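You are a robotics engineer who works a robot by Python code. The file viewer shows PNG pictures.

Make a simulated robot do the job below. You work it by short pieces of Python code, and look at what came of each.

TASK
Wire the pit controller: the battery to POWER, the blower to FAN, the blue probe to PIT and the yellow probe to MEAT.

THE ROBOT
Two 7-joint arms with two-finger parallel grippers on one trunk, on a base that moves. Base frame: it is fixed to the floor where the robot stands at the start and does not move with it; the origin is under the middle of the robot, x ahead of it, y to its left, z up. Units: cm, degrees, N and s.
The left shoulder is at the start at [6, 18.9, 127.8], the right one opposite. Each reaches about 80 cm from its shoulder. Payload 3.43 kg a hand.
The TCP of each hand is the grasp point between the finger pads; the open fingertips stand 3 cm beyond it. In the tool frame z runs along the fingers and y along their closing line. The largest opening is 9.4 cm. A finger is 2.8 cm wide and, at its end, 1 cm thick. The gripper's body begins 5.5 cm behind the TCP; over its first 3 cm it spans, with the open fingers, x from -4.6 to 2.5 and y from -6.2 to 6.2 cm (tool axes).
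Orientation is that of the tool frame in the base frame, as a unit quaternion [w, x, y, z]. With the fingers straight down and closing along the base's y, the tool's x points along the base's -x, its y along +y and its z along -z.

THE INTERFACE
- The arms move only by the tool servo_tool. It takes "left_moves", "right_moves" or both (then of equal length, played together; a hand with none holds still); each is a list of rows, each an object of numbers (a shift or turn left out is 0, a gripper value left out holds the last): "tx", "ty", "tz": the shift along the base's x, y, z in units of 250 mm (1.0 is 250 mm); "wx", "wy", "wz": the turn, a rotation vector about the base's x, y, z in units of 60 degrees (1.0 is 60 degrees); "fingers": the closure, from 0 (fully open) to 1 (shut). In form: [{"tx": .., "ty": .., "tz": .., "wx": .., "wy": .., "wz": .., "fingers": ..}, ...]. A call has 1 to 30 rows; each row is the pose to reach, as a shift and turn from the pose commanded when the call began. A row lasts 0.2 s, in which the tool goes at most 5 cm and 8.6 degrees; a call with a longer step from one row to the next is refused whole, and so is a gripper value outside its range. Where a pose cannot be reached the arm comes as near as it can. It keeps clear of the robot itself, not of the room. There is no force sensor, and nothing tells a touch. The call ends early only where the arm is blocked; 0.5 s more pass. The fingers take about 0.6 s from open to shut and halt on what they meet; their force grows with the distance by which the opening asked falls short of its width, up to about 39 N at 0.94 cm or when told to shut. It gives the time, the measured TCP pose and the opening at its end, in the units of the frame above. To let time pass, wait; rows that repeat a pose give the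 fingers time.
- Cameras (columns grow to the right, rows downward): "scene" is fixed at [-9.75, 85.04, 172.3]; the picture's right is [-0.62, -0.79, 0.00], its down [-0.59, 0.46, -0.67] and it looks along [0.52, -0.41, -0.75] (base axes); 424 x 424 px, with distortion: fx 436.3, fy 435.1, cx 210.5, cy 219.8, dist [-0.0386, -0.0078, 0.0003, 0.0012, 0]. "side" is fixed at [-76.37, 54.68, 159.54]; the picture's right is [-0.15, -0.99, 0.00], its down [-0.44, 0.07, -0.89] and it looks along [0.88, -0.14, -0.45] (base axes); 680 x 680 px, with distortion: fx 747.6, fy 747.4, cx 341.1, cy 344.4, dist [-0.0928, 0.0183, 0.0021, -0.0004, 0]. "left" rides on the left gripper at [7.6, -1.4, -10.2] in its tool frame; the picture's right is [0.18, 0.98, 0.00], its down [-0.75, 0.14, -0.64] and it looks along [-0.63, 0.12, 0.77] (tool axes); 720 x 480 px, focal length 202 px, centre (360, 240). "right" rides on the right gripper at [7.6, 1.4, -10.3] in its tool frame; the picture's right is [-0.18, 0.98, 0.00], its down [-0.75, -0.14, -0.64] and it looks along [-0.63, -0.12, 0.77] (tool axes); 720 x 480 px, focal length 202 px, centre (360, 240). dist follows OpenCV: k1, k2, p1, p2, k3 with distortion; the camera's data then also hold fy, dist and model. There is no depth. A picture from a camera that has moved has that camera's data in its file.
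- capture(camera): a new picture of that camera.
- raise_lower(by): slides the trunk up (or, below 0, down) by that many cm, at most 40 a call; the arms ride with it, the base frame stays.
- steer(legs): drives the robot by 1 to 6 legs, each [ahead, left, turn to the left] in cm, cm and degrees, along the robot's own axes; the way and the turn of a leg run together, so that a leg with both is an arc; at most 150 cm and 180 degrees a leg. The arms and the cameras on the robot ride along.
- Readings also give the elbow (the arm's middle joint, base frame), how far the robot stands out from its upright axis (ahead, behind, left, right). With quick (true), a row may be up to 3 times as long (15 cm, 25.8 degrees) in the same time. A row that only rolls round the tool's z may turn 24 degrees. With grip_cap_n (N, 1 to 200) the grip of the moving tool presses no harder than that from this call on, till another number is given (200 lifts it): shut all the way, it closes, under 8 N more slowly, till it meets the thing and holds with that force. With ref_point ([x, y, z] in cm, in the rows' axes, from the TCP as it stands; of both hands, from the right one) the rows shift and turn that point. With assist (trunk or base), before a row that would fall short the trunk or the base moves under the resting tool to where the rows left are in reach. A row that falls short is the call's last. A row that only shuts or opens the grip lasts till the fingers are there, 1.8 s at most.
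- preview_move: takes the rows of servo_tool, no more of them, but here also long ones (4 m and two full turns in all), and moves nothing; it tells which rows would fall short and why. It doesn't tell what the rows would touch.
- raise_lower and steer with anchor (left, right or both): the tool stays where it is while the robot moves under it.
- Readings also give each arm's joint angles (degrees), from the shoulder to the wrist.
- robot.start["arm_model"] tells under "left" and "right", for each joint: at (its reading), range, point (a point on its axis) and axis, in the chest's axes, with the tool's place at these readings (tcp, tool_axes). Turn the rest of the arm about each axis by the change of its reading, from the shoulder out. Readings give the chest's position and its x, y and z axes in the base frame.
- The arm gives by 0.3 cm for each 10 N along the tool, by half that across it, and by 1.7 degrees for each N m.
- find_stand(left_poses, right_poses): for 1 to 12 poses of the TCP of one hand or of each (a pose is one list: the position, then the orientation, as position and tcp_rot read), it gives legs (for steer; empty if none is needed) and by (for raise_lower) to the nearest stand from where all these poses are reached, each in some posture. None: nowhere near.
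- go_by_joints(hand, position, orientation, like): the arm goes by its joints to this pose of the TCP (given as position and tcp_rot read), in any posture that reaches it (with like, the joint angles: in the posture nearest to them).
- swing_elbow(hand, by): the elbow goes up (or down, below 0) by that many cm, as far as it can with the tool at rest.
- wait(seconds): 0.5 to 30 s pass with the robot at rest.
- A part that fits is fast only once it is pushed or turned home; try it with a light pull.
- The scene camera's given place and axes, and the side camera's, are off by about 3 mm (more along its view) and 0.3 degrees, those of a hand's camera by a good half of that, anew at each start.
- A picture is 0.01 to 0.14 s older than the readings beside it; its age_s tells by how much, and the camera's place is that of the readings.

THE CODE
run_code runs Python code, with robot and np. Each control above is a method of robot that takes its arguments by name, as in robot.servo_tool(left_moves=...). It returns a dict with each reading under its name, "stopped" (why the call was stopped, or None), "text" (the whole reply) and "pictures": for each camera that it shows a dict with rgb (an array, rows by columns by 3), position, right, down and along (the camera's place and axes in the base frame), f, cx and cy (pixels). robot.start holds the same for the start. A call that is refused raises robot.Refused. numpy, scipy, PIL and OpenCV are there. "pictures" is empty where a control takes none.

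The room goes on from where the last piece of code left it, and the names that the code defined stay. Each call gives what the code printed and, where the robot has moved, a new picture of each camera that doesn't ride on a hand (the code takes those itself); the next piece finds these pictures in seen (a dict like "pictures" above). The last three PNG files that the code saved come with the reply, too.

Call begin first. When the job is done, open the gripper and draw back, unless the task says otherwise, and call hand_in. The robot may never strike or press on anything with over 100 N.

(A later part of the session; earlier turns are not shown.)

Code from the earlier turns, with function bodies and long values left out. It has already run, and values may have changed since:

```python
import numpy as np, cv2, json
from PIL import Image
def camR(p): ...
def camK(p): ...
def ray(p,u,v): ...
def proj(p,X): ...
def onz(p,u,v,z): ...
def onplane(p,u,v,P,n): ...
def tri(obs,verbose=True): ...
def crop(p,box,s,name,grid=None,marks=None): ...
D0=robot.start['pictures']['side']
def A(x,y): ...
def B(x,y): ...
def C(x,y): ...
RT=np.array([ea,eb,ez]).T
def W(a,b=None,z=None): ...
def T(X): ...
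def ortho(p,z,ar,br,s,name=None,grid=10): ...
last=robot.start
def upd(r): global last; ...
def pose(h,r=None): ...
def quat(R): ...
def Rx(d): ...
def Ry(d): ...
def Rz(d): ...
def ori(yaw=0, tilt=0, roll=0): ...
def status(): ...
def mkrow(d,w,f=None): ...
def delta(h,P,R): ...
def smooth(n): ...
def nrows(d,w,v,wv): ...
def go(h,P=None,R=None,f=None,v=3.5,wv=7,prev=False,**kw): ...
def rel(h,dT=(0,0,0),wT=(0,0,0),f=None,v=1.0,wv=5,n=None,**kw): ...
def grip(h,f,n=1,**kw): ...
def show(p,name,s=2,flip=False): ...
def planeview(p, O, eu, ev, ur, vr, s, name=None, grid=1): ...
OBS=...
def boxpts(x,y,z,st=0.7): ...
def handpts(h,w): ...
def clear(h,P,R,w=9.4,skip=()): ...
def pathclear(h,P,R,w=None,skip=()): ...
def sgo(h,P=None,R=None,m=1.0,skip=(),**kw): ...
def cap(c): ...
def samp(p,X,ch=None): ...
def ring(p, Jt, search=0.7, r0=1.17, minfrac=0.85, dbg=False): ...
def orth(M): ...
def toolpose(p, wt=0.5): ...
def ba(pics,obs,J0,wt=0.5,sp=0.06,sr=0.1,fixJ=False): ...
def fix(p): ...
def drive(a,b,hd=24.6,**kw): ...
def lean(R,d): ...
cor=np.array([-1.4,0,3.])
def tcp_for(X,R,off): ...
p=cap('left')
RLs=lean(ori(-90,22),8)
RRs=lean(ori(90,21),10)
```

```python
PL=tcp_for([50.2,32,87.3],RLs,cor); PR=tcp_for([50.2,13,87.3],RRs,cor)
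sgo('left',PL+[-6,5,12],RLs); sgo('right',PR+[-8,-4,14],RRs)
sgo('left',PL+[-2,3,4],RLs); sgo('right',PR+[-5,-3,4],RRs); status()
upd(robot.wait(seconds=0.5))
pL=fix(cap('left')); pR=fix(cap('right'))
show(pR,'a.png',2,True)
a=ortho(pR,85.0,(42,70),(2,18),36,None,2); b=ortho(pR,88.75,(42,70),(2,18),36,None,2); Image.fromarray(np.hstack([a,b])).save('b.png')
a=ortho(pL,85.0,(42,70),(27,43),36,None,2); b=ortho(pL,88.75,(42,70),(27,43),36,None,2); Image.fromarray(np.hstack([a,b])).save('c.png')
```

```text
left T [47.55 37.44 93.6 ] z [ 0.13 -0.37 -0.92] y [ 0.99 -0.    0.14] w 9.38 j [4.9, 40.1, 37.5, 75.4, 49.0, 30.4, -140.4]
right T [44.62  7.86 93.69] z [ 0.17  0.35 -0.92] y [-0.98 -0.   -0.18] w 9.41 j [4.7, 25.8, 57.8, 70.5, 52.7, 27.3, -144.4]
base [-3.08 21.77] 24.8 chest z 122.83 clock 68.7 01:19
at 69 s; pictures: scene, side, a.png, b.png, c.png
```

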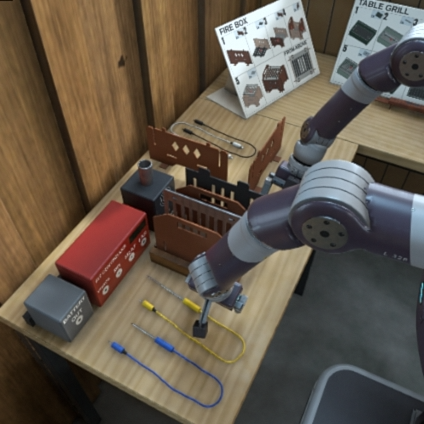

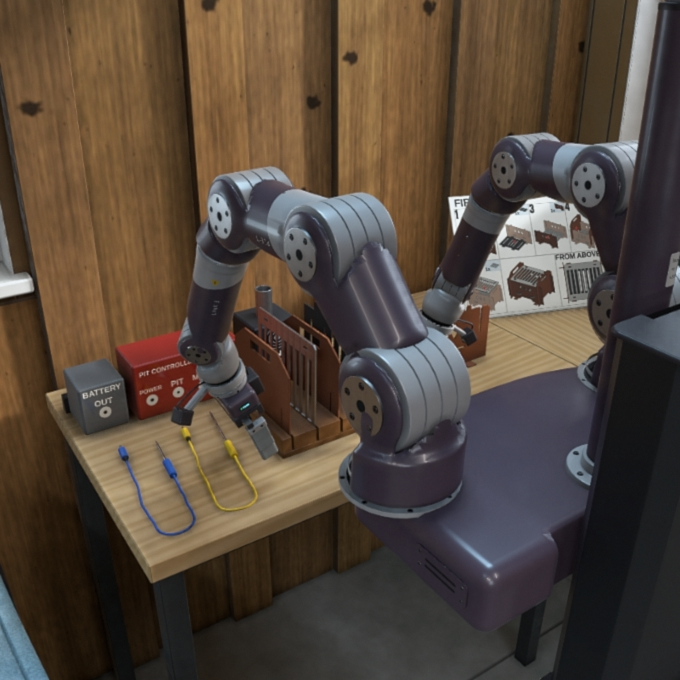

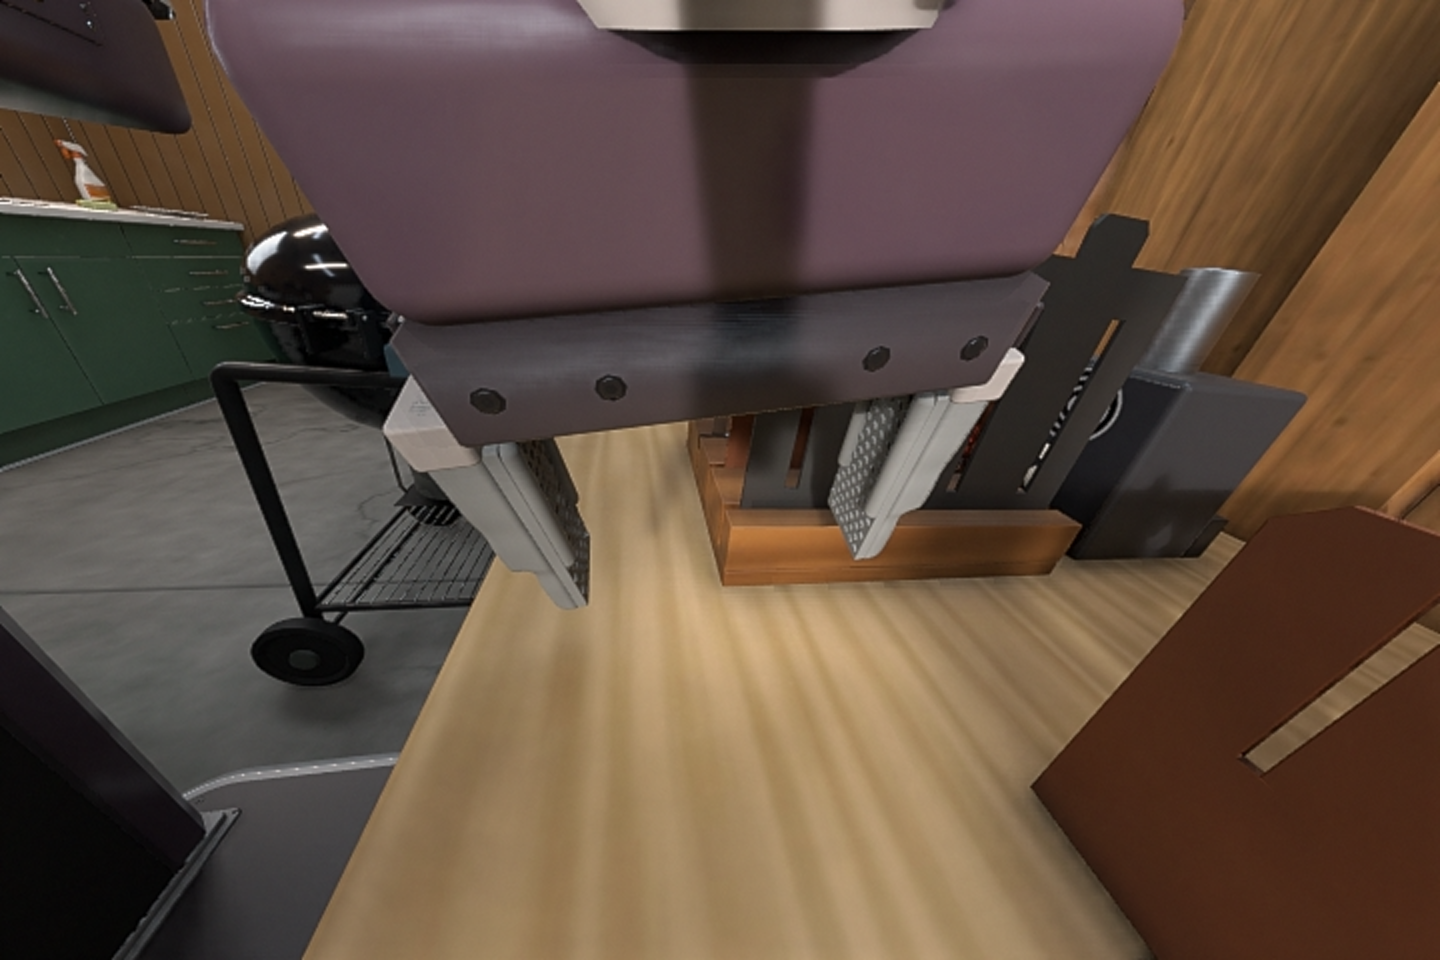

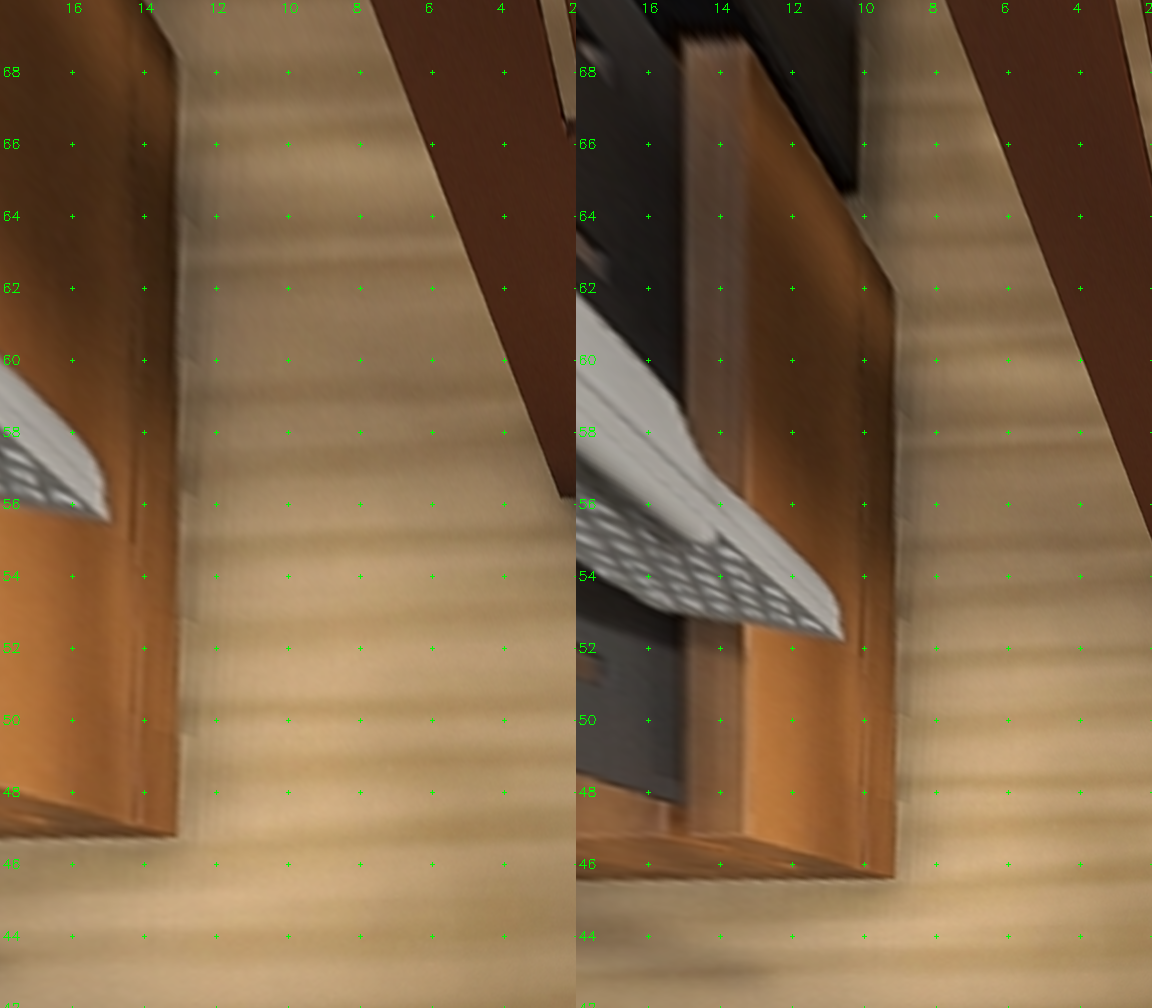

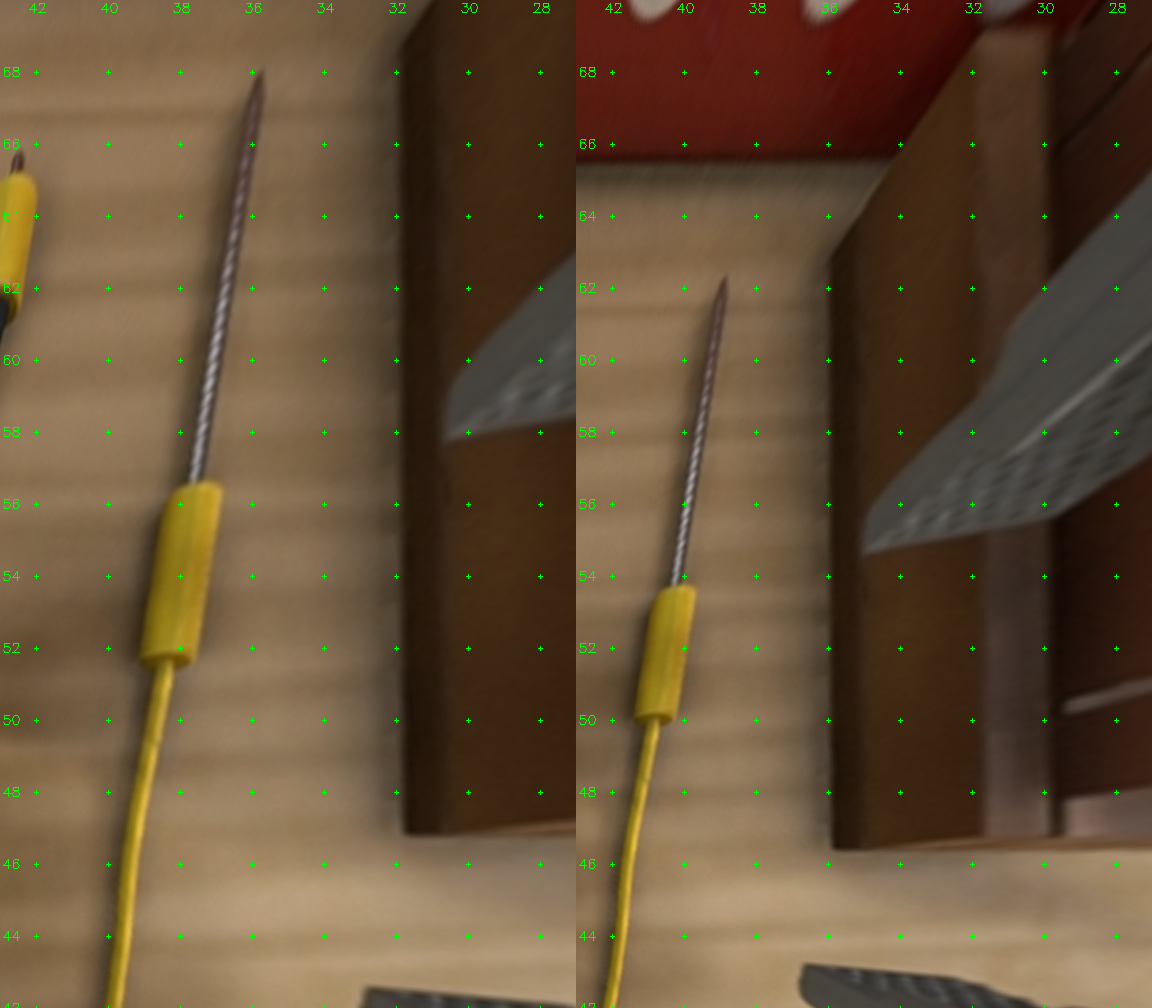

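```python
def both(dl=(0,0,0),dr=(0,0,0),n=5,fl=None,fr=None,**kw):
    s=smooth(n)
    return upd(robot.servo_tool(left_moves=[mkrow(W(dl)*x,np.zeros(3),fl) for x in s],right_moves=[mkrow(W(dr)*x,np.zeros(3),fr) for x in s],**kw))
def tp(h): return T(pose(h)[0])
OBS['rackbase']=[46.8,68.9,13.2,31.75,84,88.8]; OBS['stand2']=[55.8,57.0,-25,2.5,84,99]
both(n=4,fl=1,fr=1)
PL=tcp_for([50.2,31.75,87.3],RLs,cor); PR=tcp_for([50.2,13.2,87.3],RRs,cor)
sgo('left',PL+[0,1.2,1],RLs,m=0.8,v=1.5); sgo('right',PR+[-2,-1.2,1],RRs,m=0.5,v=1.5)
go('left',PL+[0,.6,0],RLs,v=0.6); go('right',PR+[0,-.6,0],RRs,v=0.6); upd(robot.wait(seconds=0.5))
print(tp('left')-PL,tp('right')-PR); status()
pL=fix(cap('left')); pR=fix(cap('right')); show(pR,'a.png',2,True); show(pL,'b.png',2,True)
print(robot.preview_move(left_moves=[mkrow(W(-16,0,0)*x,np.zeros(3)) for x in smooth(16)],right_moves=[mkrow(W(-16,0,0)*x,np.zeros(3)) for x in smooth(16)])['text'])
```

```text
[0.01 0.82 0.  ] [-0.11 -0.85 -0.1 ]
left T [49.9  35.   89.54] z [ 0.13 -0.38 -0.92] y [0.99 0.   0.14] w 0.02 j [1.6, 50.2, 35.5, 66.7, 50.1, 29.6, -138.1]
right T [49.69  9.97 89.46] z [ 0.16  0.35 -0.92] y [-0.98 -0.   -0.17] w 0.01 j [1.2, 43.3, 48.9, 58.2, 48.6, 28.5, -135.8]
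base [-3.08 21.77] 24.8 chest z 122.78 clock 77.7 01:19
every row is in reach
at 78 s; pictures: scene, side, a.png, b.png
```

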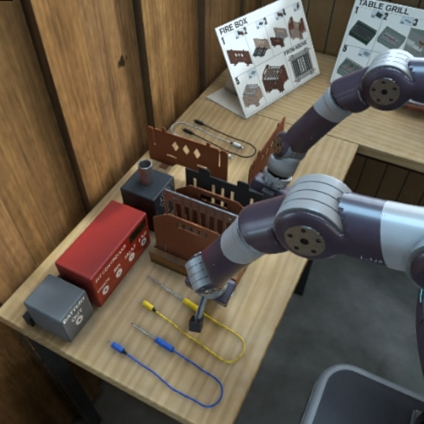

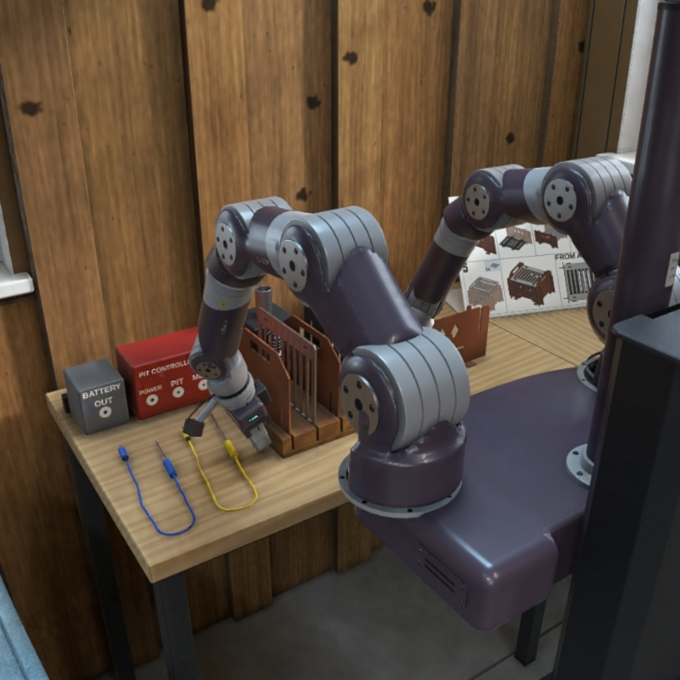

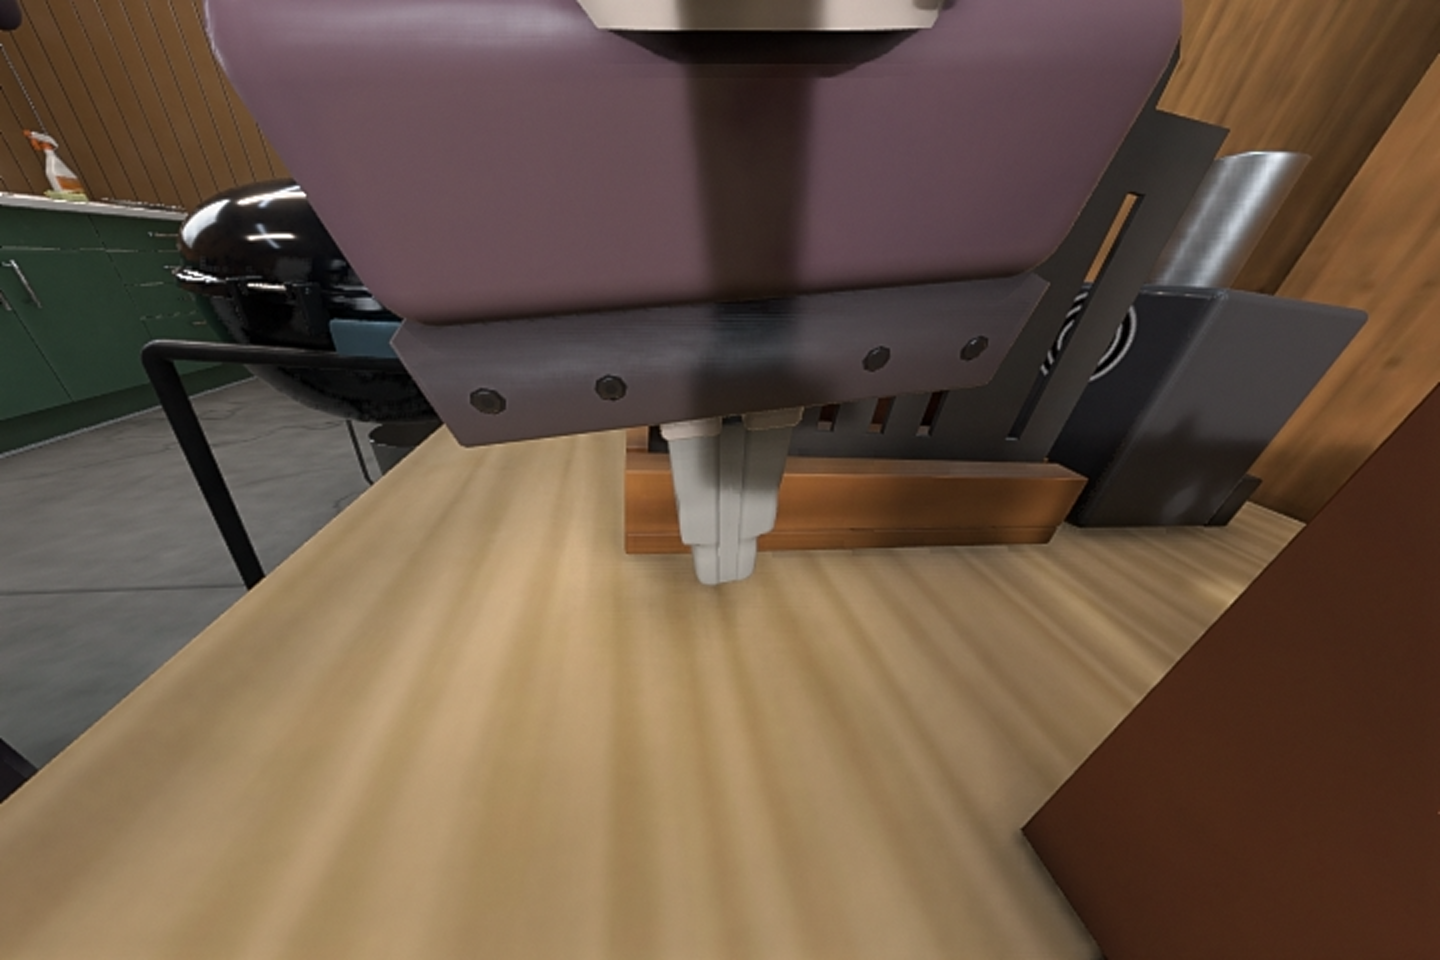

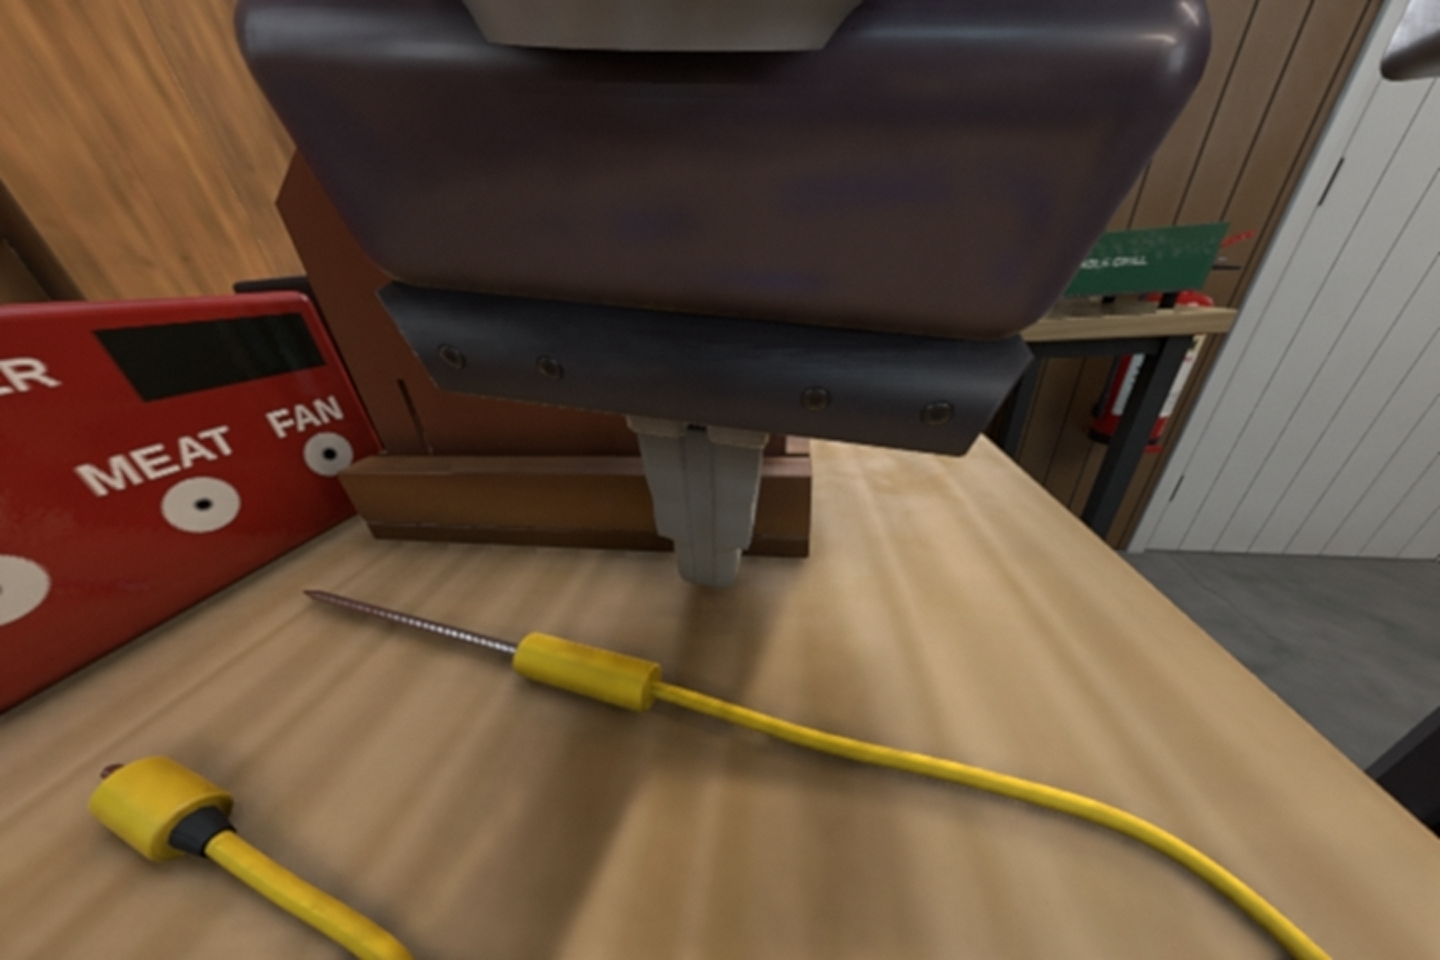

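```python
c=0
for st in(0.4,0.3,0.2,0.2,0.2):
    both((0,-st,0),(0,st,0),n=3); c+=st; upd(robot.wait(seconds=0.5))
    print(round(c,2),tp('left')-PL,tp('right')-PR,T(pose('left')[1][:,2]),T(pose('right')[1][:,2]))
```

```text
0.4 [0.04 0.37 0.09] [ 0.11 -0.33 -0.11] [ 0.13 -0.38 -0.92] [ 0.16  0.35 -0.92]
0.7 [0.13 0.22 0.02] [ 0.07 -0.21 -0.06] [ 0.13 -0.37 -0.92] [ 0.16  0.35 -0.92]
0.9 [0.14 0.2  0.01] [ 0.05 -0.19 -0.02] [ 0.13 -0.37 -0.92] [ 0.17  0.35 -0.92]
1.1 [0.16 0.19 0.04] [ 0.07 -0.26 -0.07] [ 0.13 -0.36 -0.92] [ 0.17  0.34 -0.93]
1.3 [ 0.16  0.21 -0.06] [ 0.14 -0.25 -0.06] [ 0.13 -0.36 -0.92] [ 0.17  0.33 -0.93]
at 85 s; pictures: scene, side
```

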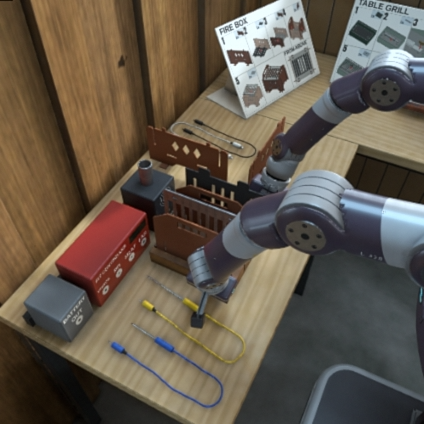

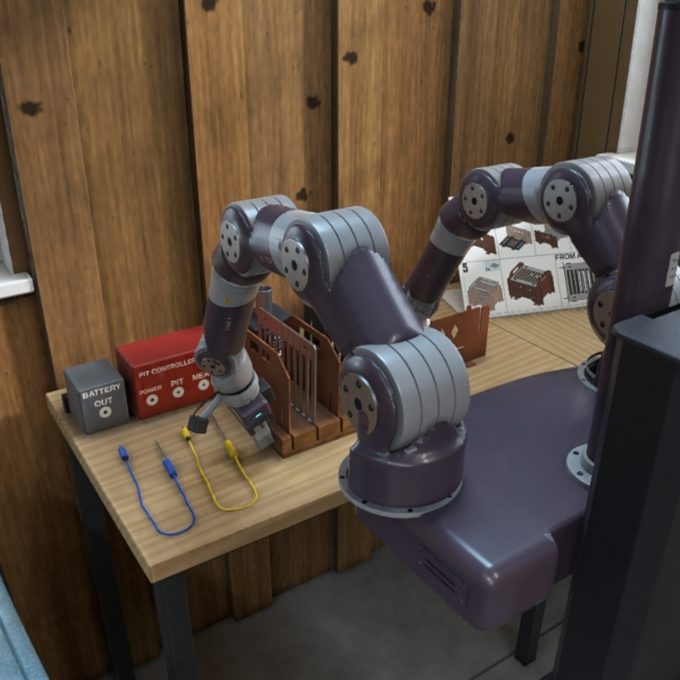

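```python
p0=fix(cap('right')); a0=tp('left'),tp('right')
both((-0.5,0,0),(-0.5,0,0),n=5); print(tp('left')-a0[0],tp('right')-a0[1])
both((-0.5,0,0),(-0.5,0,0),n=5); upd(robot.wait(seconds=0.5)); print(tp('left')-a0[0],tp('right')-a0[1]); status()
p1=fix(cap('right'))
Image.fromarray(np.vstack([crop(p['rgb'][::-1,::-1],(280,180,700,320),3,None) for p in(p0,p1)])).save('a.png')
```

```text
[-0.41 -0.08  0.09] [-0.46 -0.02  0.12]
[-0.89 -0.17  0.08] [-0.96  0.1   0.2 ]
left T [49.15 34.2  89.56] z [ 0.13 -0.36 -0.92] y [0.99 0.   0.14] w 0.02 j [0.3, 47.9, 36.9, 68.7, 50.6, 27.5, -137.5]
right T [48.99 10.67 89.7 ] z [ 0.17  0.34 -0.93] y [-0.98  0.01 -0.18] w 0.01 j [-0.2, 40.6, 50.9, 60.2, 49.4, 26.0, -135.6]
base [-3.08 21.77] 24.8 chest z 122.78 clock 87.7 01:20
at 88 s; pictures: scene, side, a.png
```

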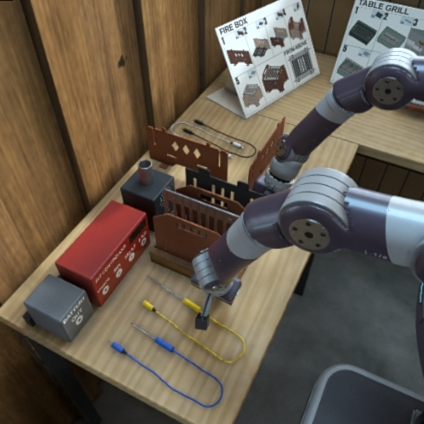

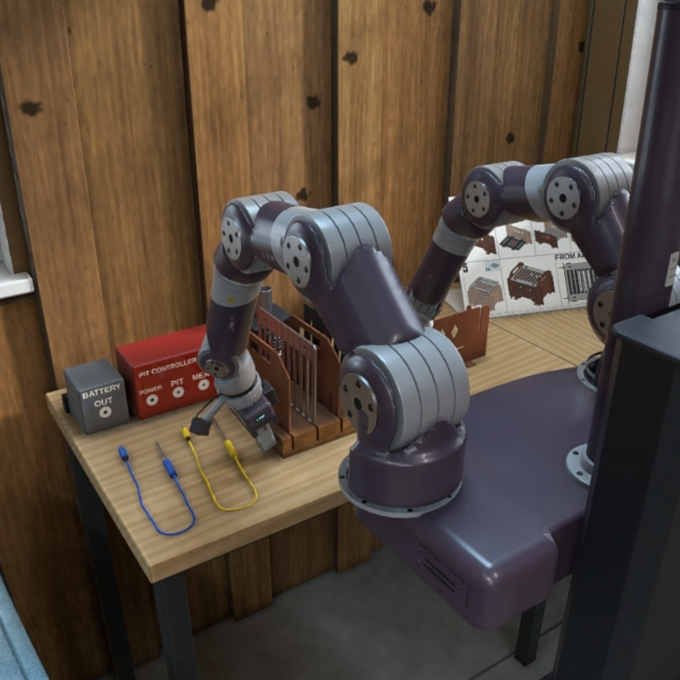

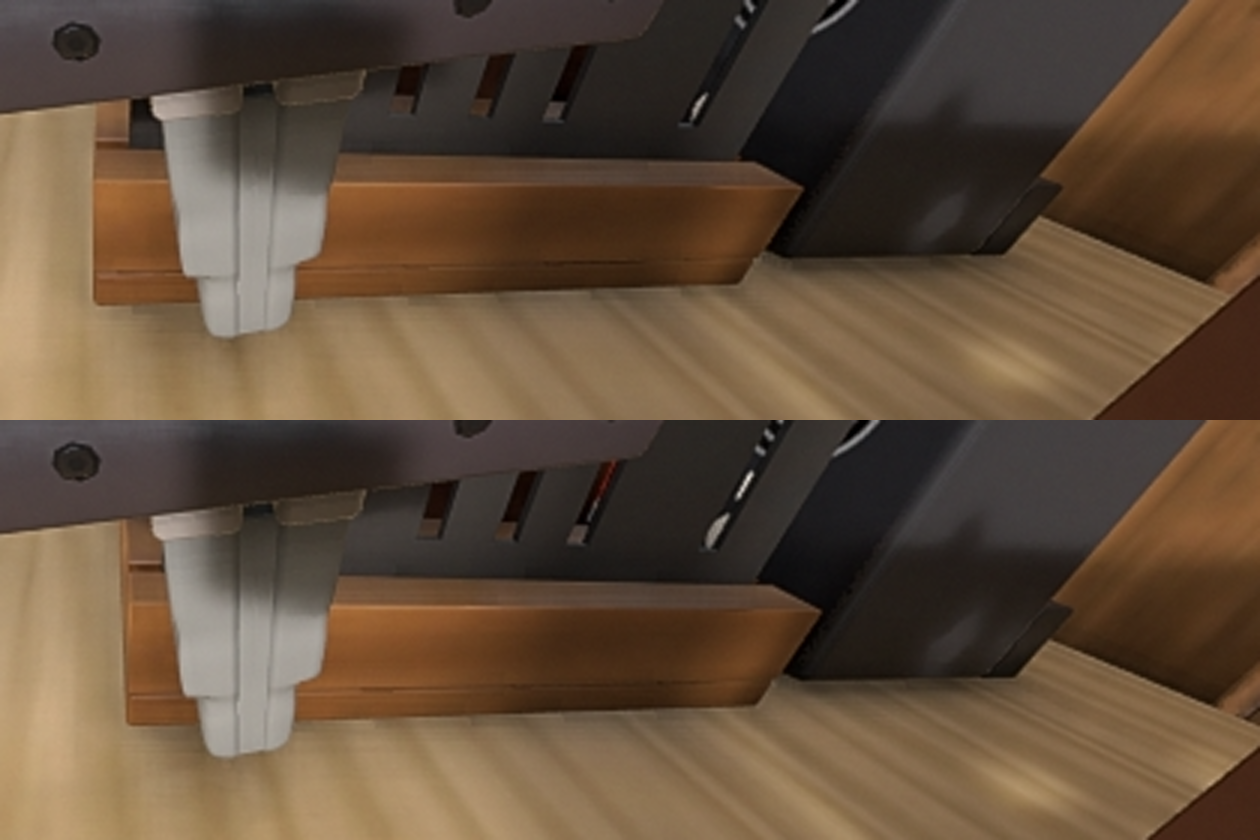

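```python
s0=cap('scene'); d0=cap('side'); a0=tp('left'),tp('right')
both((0,0,0),(0,-1.3,0),n=6); upd(robot.wait(seconds=0.5)); print(tp('left')-a0[0],tp('right')-a0[1]); status()
p2=fix(cap('right'))
both((0,1.2,0),(0,0,0),n=5); upd(robot.wait(seconds=0.5)); print(tp('left')-a0[0],tp('right')-a0[1]); status()
p3=fix(cap('right')); d1=cap('side')
Image.fromarray(np.hstack([ortho(p,85.0,(42,70),(8,18),36,None,2) for p in(pR,p1,p2,p3)])).save('a.png')
Image.fromarray(np.vstack([crop(p,(260,400,380,470),8,None,10) for p in(D0,d1)])).save('b.png')
```

```text
[-0.29 -0.22 -0.05] [-0.34 -0.69 -0.1 ]
left T [48.86 33.98 89.51] z [ 0.13 -0.37 -0.92] y [0.99 0.   0.14] w 0.02 j [0.1, 48.2, 37.1, 68.3, 51.4, 28.1, -137.9]
right T [48.65  9.97 89.6 ] z [ 0.16  0.36 -0.92] y [-0.98  0.   -0.17] w 0.01 j [1.5, 41.0, 51.4, 59.1, 50.1, 27.9, -137.8]
base [-3.08 21.77] 24.8 chest z 122.79 clock 90.3 01:20
[-0.2   0.6   0.03] [-0.06 -0.6  -0.11]
left T [48.95 34.8  89.59] z [ 0.13 -0.38 -0.92] y [0.99 0.   0.14] w 0.02 j [1.5, 48.4, 37.3, 67.8, 51.2, 29.2, -139.2]
right T [48.92 10.07 89.59] z [ 0.16  0.35 -0.92] y [-0.98 -0.   -0.17] w 0.01 j [1.3, 41.0, 51.4, 59.1, 50.1, 27.8, -137.6]
base [-3.08 21.77] 24.8 chest z 122.71 clock 92.7 01:20
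at 93 s; pictures: scene, side, a.png, b.png
```

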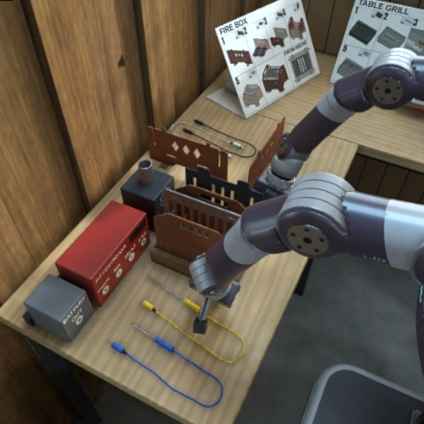

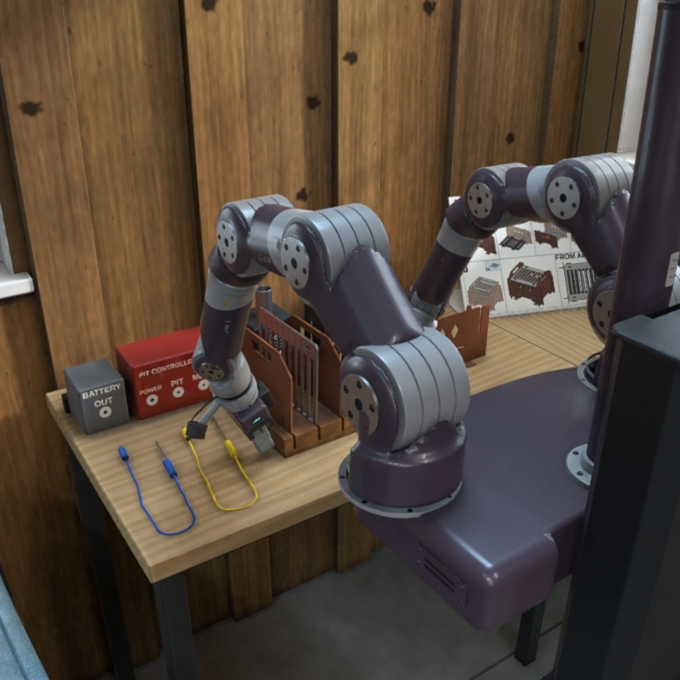

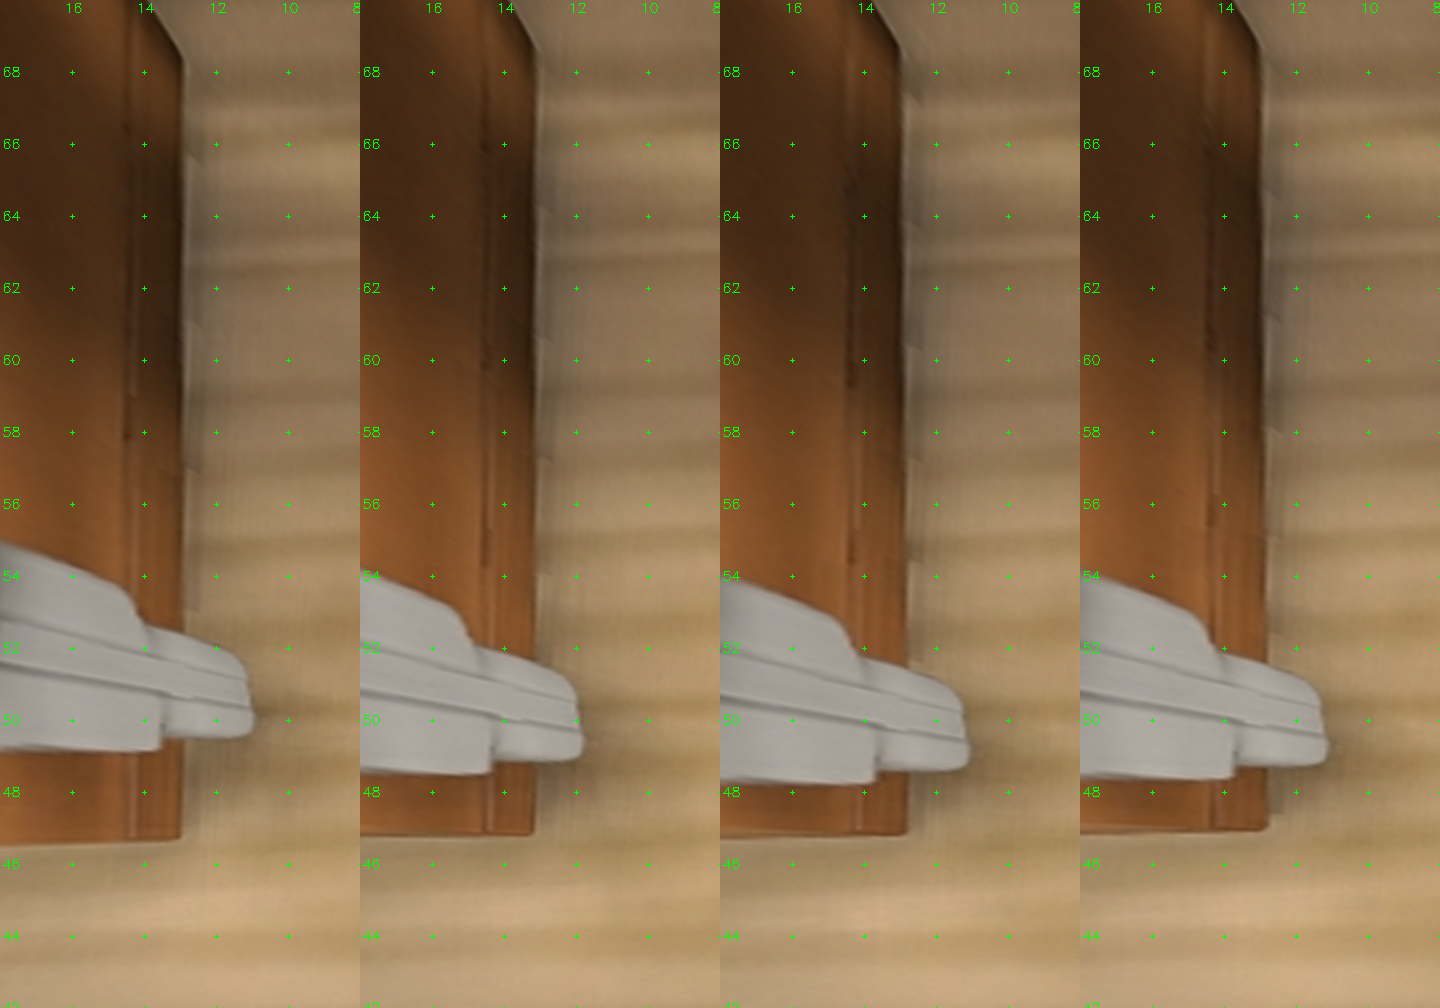

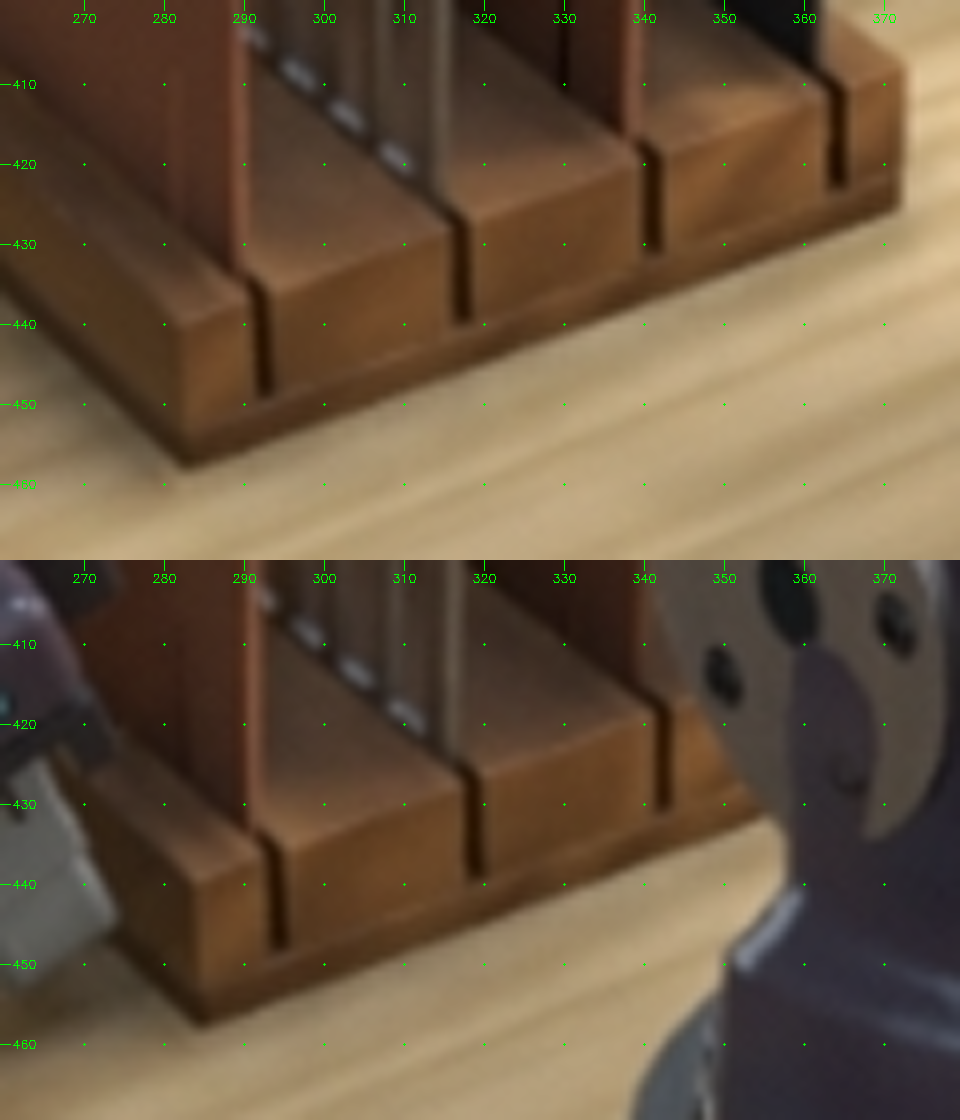

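```python
both((1,0,0),(1,-0.3,0),n=4)
print(tp('left')-PL,tp('right')-PR)
both((0,-0.8,0),(0,0.65,0),n=5); print('touch',tp('left')-PL,tp('right')-PR)
both((0,-0.75,0),(0,0.75,0),n=5); upd(robot.wait(seconds=0.5)); print('squeeze',tp('left')-PL,tp('right')-PR)
p0=fix(cap('right'))
def wiggle(da,cycles,amp=0.7,per=10,dz=0):
    n=cycles*per; rows=[]
    for i in range(1,n+1):
        ph=i/per; tri_=2/np.pi*np.arcsin(np.sin(2*np.pi*ph))
        rows.append(mkrow(W(da*i/n,amp*tri_,dz*min(1,i/3)),np.zeros(3)))
    return upd(robot.servo_tool(left_moves=rows,right_moves=rows))
wiggle(-1.2,2,0.7,12,dz=0.1); upd(robot.wait(seconds=0.5)); print(tp('left')-PL,tp('right')-PR)
p1=fix(cap('right'))
Image.fromarray(np.vstack([crop(p['rgb'][::-1,::-1],(280,180,700,320),3,None) for p in(p0,p1)])).save('a.png')
Image.fromarray(np.hstack([ortho(p,85.0,(42,70),(8,18),36,None,2) for p in(p0,p1)])).save('b.png')
```

```text
[ 0.12  0.65 -0.02] [ 0.12 -1.14  0.01]
touch [ 0.16 -0.06 -0.02] [ 0.2  -0.43  0.09]
squeeze [ 0.02 -0.03  0.08] [ 0.11 -0.32  0.08]
[-1.04 -0.43  0.06] [-1.03 -0.8   0.15]
at 102 s; pictures: scene, side, a.png, b.png
```

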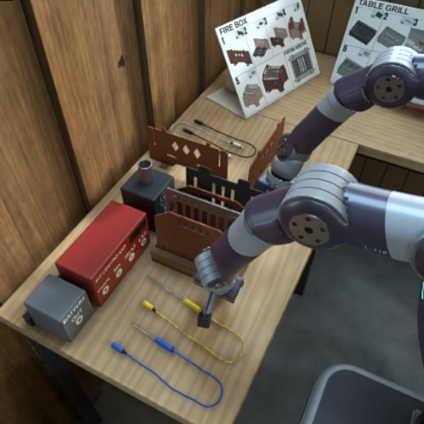

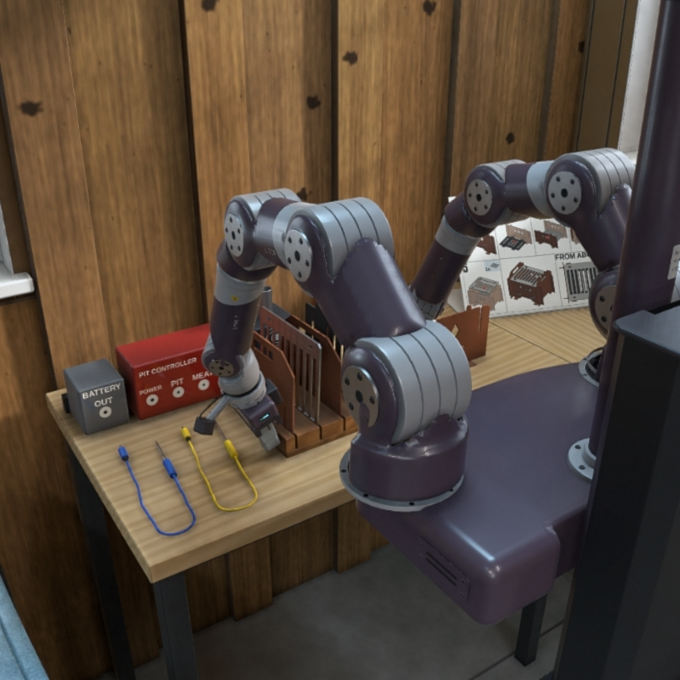

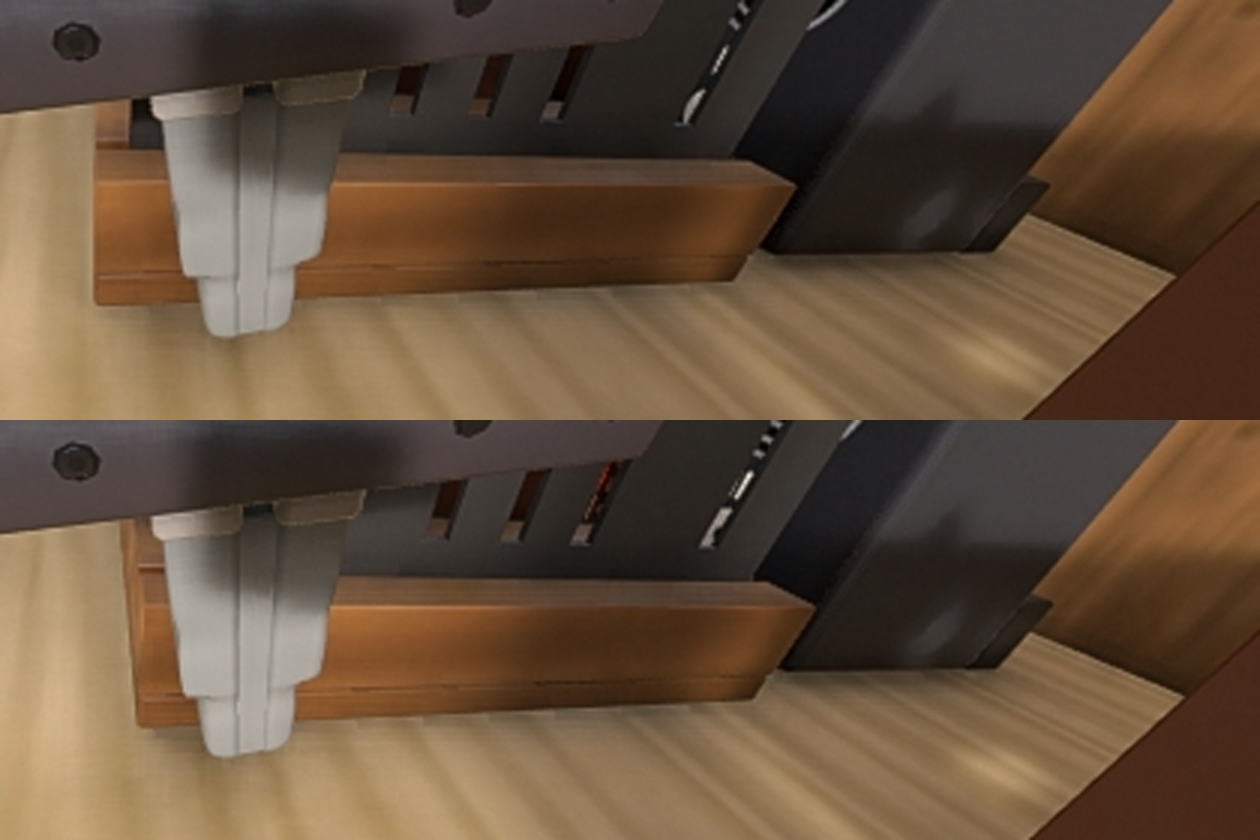

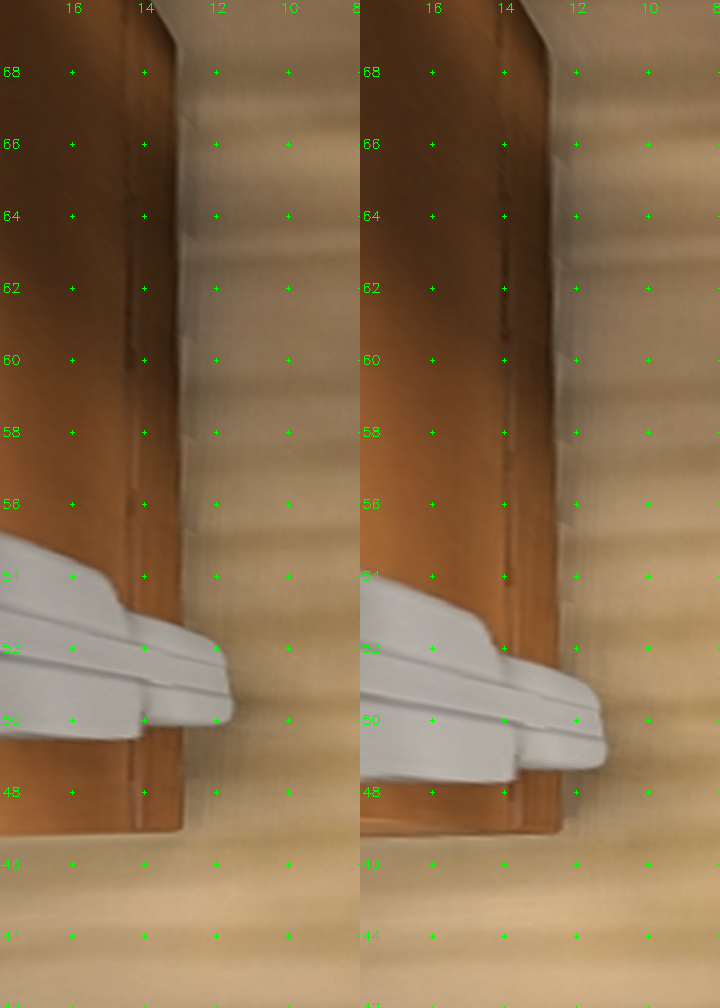

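```python
status()
both((0,1.4,0),(0,-1.2,0),n=6); status()
rel('left',(0,2,6),v=2); grip('left',0)
OBS['rackbase']=[46.8,68.9,12.6,31.3,84,88.8]; OBS['plates']=[47.6,67.8,14.3,29.4,84,104.4]
res=[]
for psi in(7,9,12):
  for tl in(15,20,25):
    for ln in(0,4,7,10):
        R=lean(ori(-90-psi,tl),ln); P=tcp_for([69.1,30.1,87.9],R,[-1.4,4.7,3])
        H=handpts('left',9.4); F=T(H['finger']@R.T)+P; Bd=T(H['body']@R.T)+P
        near=F[(F[:,0]<64)&(F[:,2]<88.8)]
        c=clear('left',P,R,9.4,skip=('rackbase',))
        res.append((c[0][0],psi,tl,ln,round(near[:,1].min()-31.3,2),c))
for r in sorted(res)[::-1][:12]: print(r)
```

```text
left T [48.85 33.74 89.6 ] z [ 0.13 -0.35 -0.93] y [0.99 0.   0.14] w 0.02 j [-0.3, 49.2, 36.5, 68.9, 52.2, 26.8, -138.8]
right T [48.77 10.02 89.71] z [ 0.17  0.33 -0.93] y [-0.98  0.01 -0.18] w 0.01 j [0.2, 41.0, 52.1, 59.0, 49.3, 25.6, -136.0]
base [-3.08 21.76] 24.8 chest z 123.49 clock 102.4 01:23
left T [48.77 34.8  89.59] z [ 0.13 -0.38 -0.92] y [0.99 0.   0.14] w 0.02 j [1.3, 49.4, 37.0, 68.1, 52.6, 28.5, -140.7]
right T [48.63 10.08 89.7 ] z [ 0.16  0.36 -0.92] y [-0.98  0.   -0.17] w 0.01 j [1.3, 41.2, 52.9, 57.8, 50.7, 27.6, -138.3]
base [-3.08 21.78] 24.8 chest z 123.56 clock 104.1 01:23
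(0.61, 7, 20, 7, np.float64(-0.05), [(0.61, 'finger', 'ctl'), (0.65, 'body', 'plates'), (0.73, 'finger', 'table')])
(0.51, 7, 25, 7, np.float64(-0.05), [(0.51, 'finger', 'table'), (0.55, 'finger', 'ctl'), (0.63, 'body', 'ctl')])
(0.49, 9, 20, 7, np.float64(0.27), [(0.49, 'finger', 'ctl'), (0.62, 'body', 'ctl'), (0.67, 'body', 'plates')])
(0.48, 7, 20, 4, np.float64(-0.05), [(0.48, 'body', 'ctl'), (0.5, 'finger', 'ctl'), (0.7, 'body', 'plates')])
(0.31, 9, 25, 7, np.float64(0.27), [(0.31, 'body', 'ctl'), (0.43, 'finger', 'ctl'), (0.52, 'finger', 'table')])
(0.3, 12, 20, 7, np.float64(0.75), [(0.3, 'body', 'ctl'), (0.32, 'finger', 'ctl'), (0.69, 'body', 'plates')])
(0.29, 12, 20, 10, np.float64(0.75), [(0.29, 'finger', 'table'), (0.43, 'finger', 'ctl'), (0.54, 'body', 'plates')])
(0.26, 9, 20, 4, np.float64(0.27), [(0.26, 'body', 'ctl'), (0.38, 'finger', 'ctl'), (0.71, 'body', 'plates')])
(0.24, 9, 20, 10, np.float64(0.27), [(0.24, 'finger', 'table'), (0.57, 'body', 'plates'), (0.6, 'finger', 'ctl')])
(0.22, 7, 20, 10, np.float64(-0.05), [(0.22, 'finger', 'table'), (0.59, 'body', 'plates'), (0.72, 'finger', 'ctl')])
(0.2, 7, 25, 4, np.float64(-0.05), [(0.2, 'body', 'ctl'), (0.46, 'finger', 'ctl'), (1.02, 'finger', 'table')])
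(0.11, 12, 25, 7, np.float64(0.75), [(0.11, 'body', 'ctl'), (0.25, 'finger', 'ctl'), (0.55, 'finger', 'table')])
at 106 s; pictures: scene, side
```

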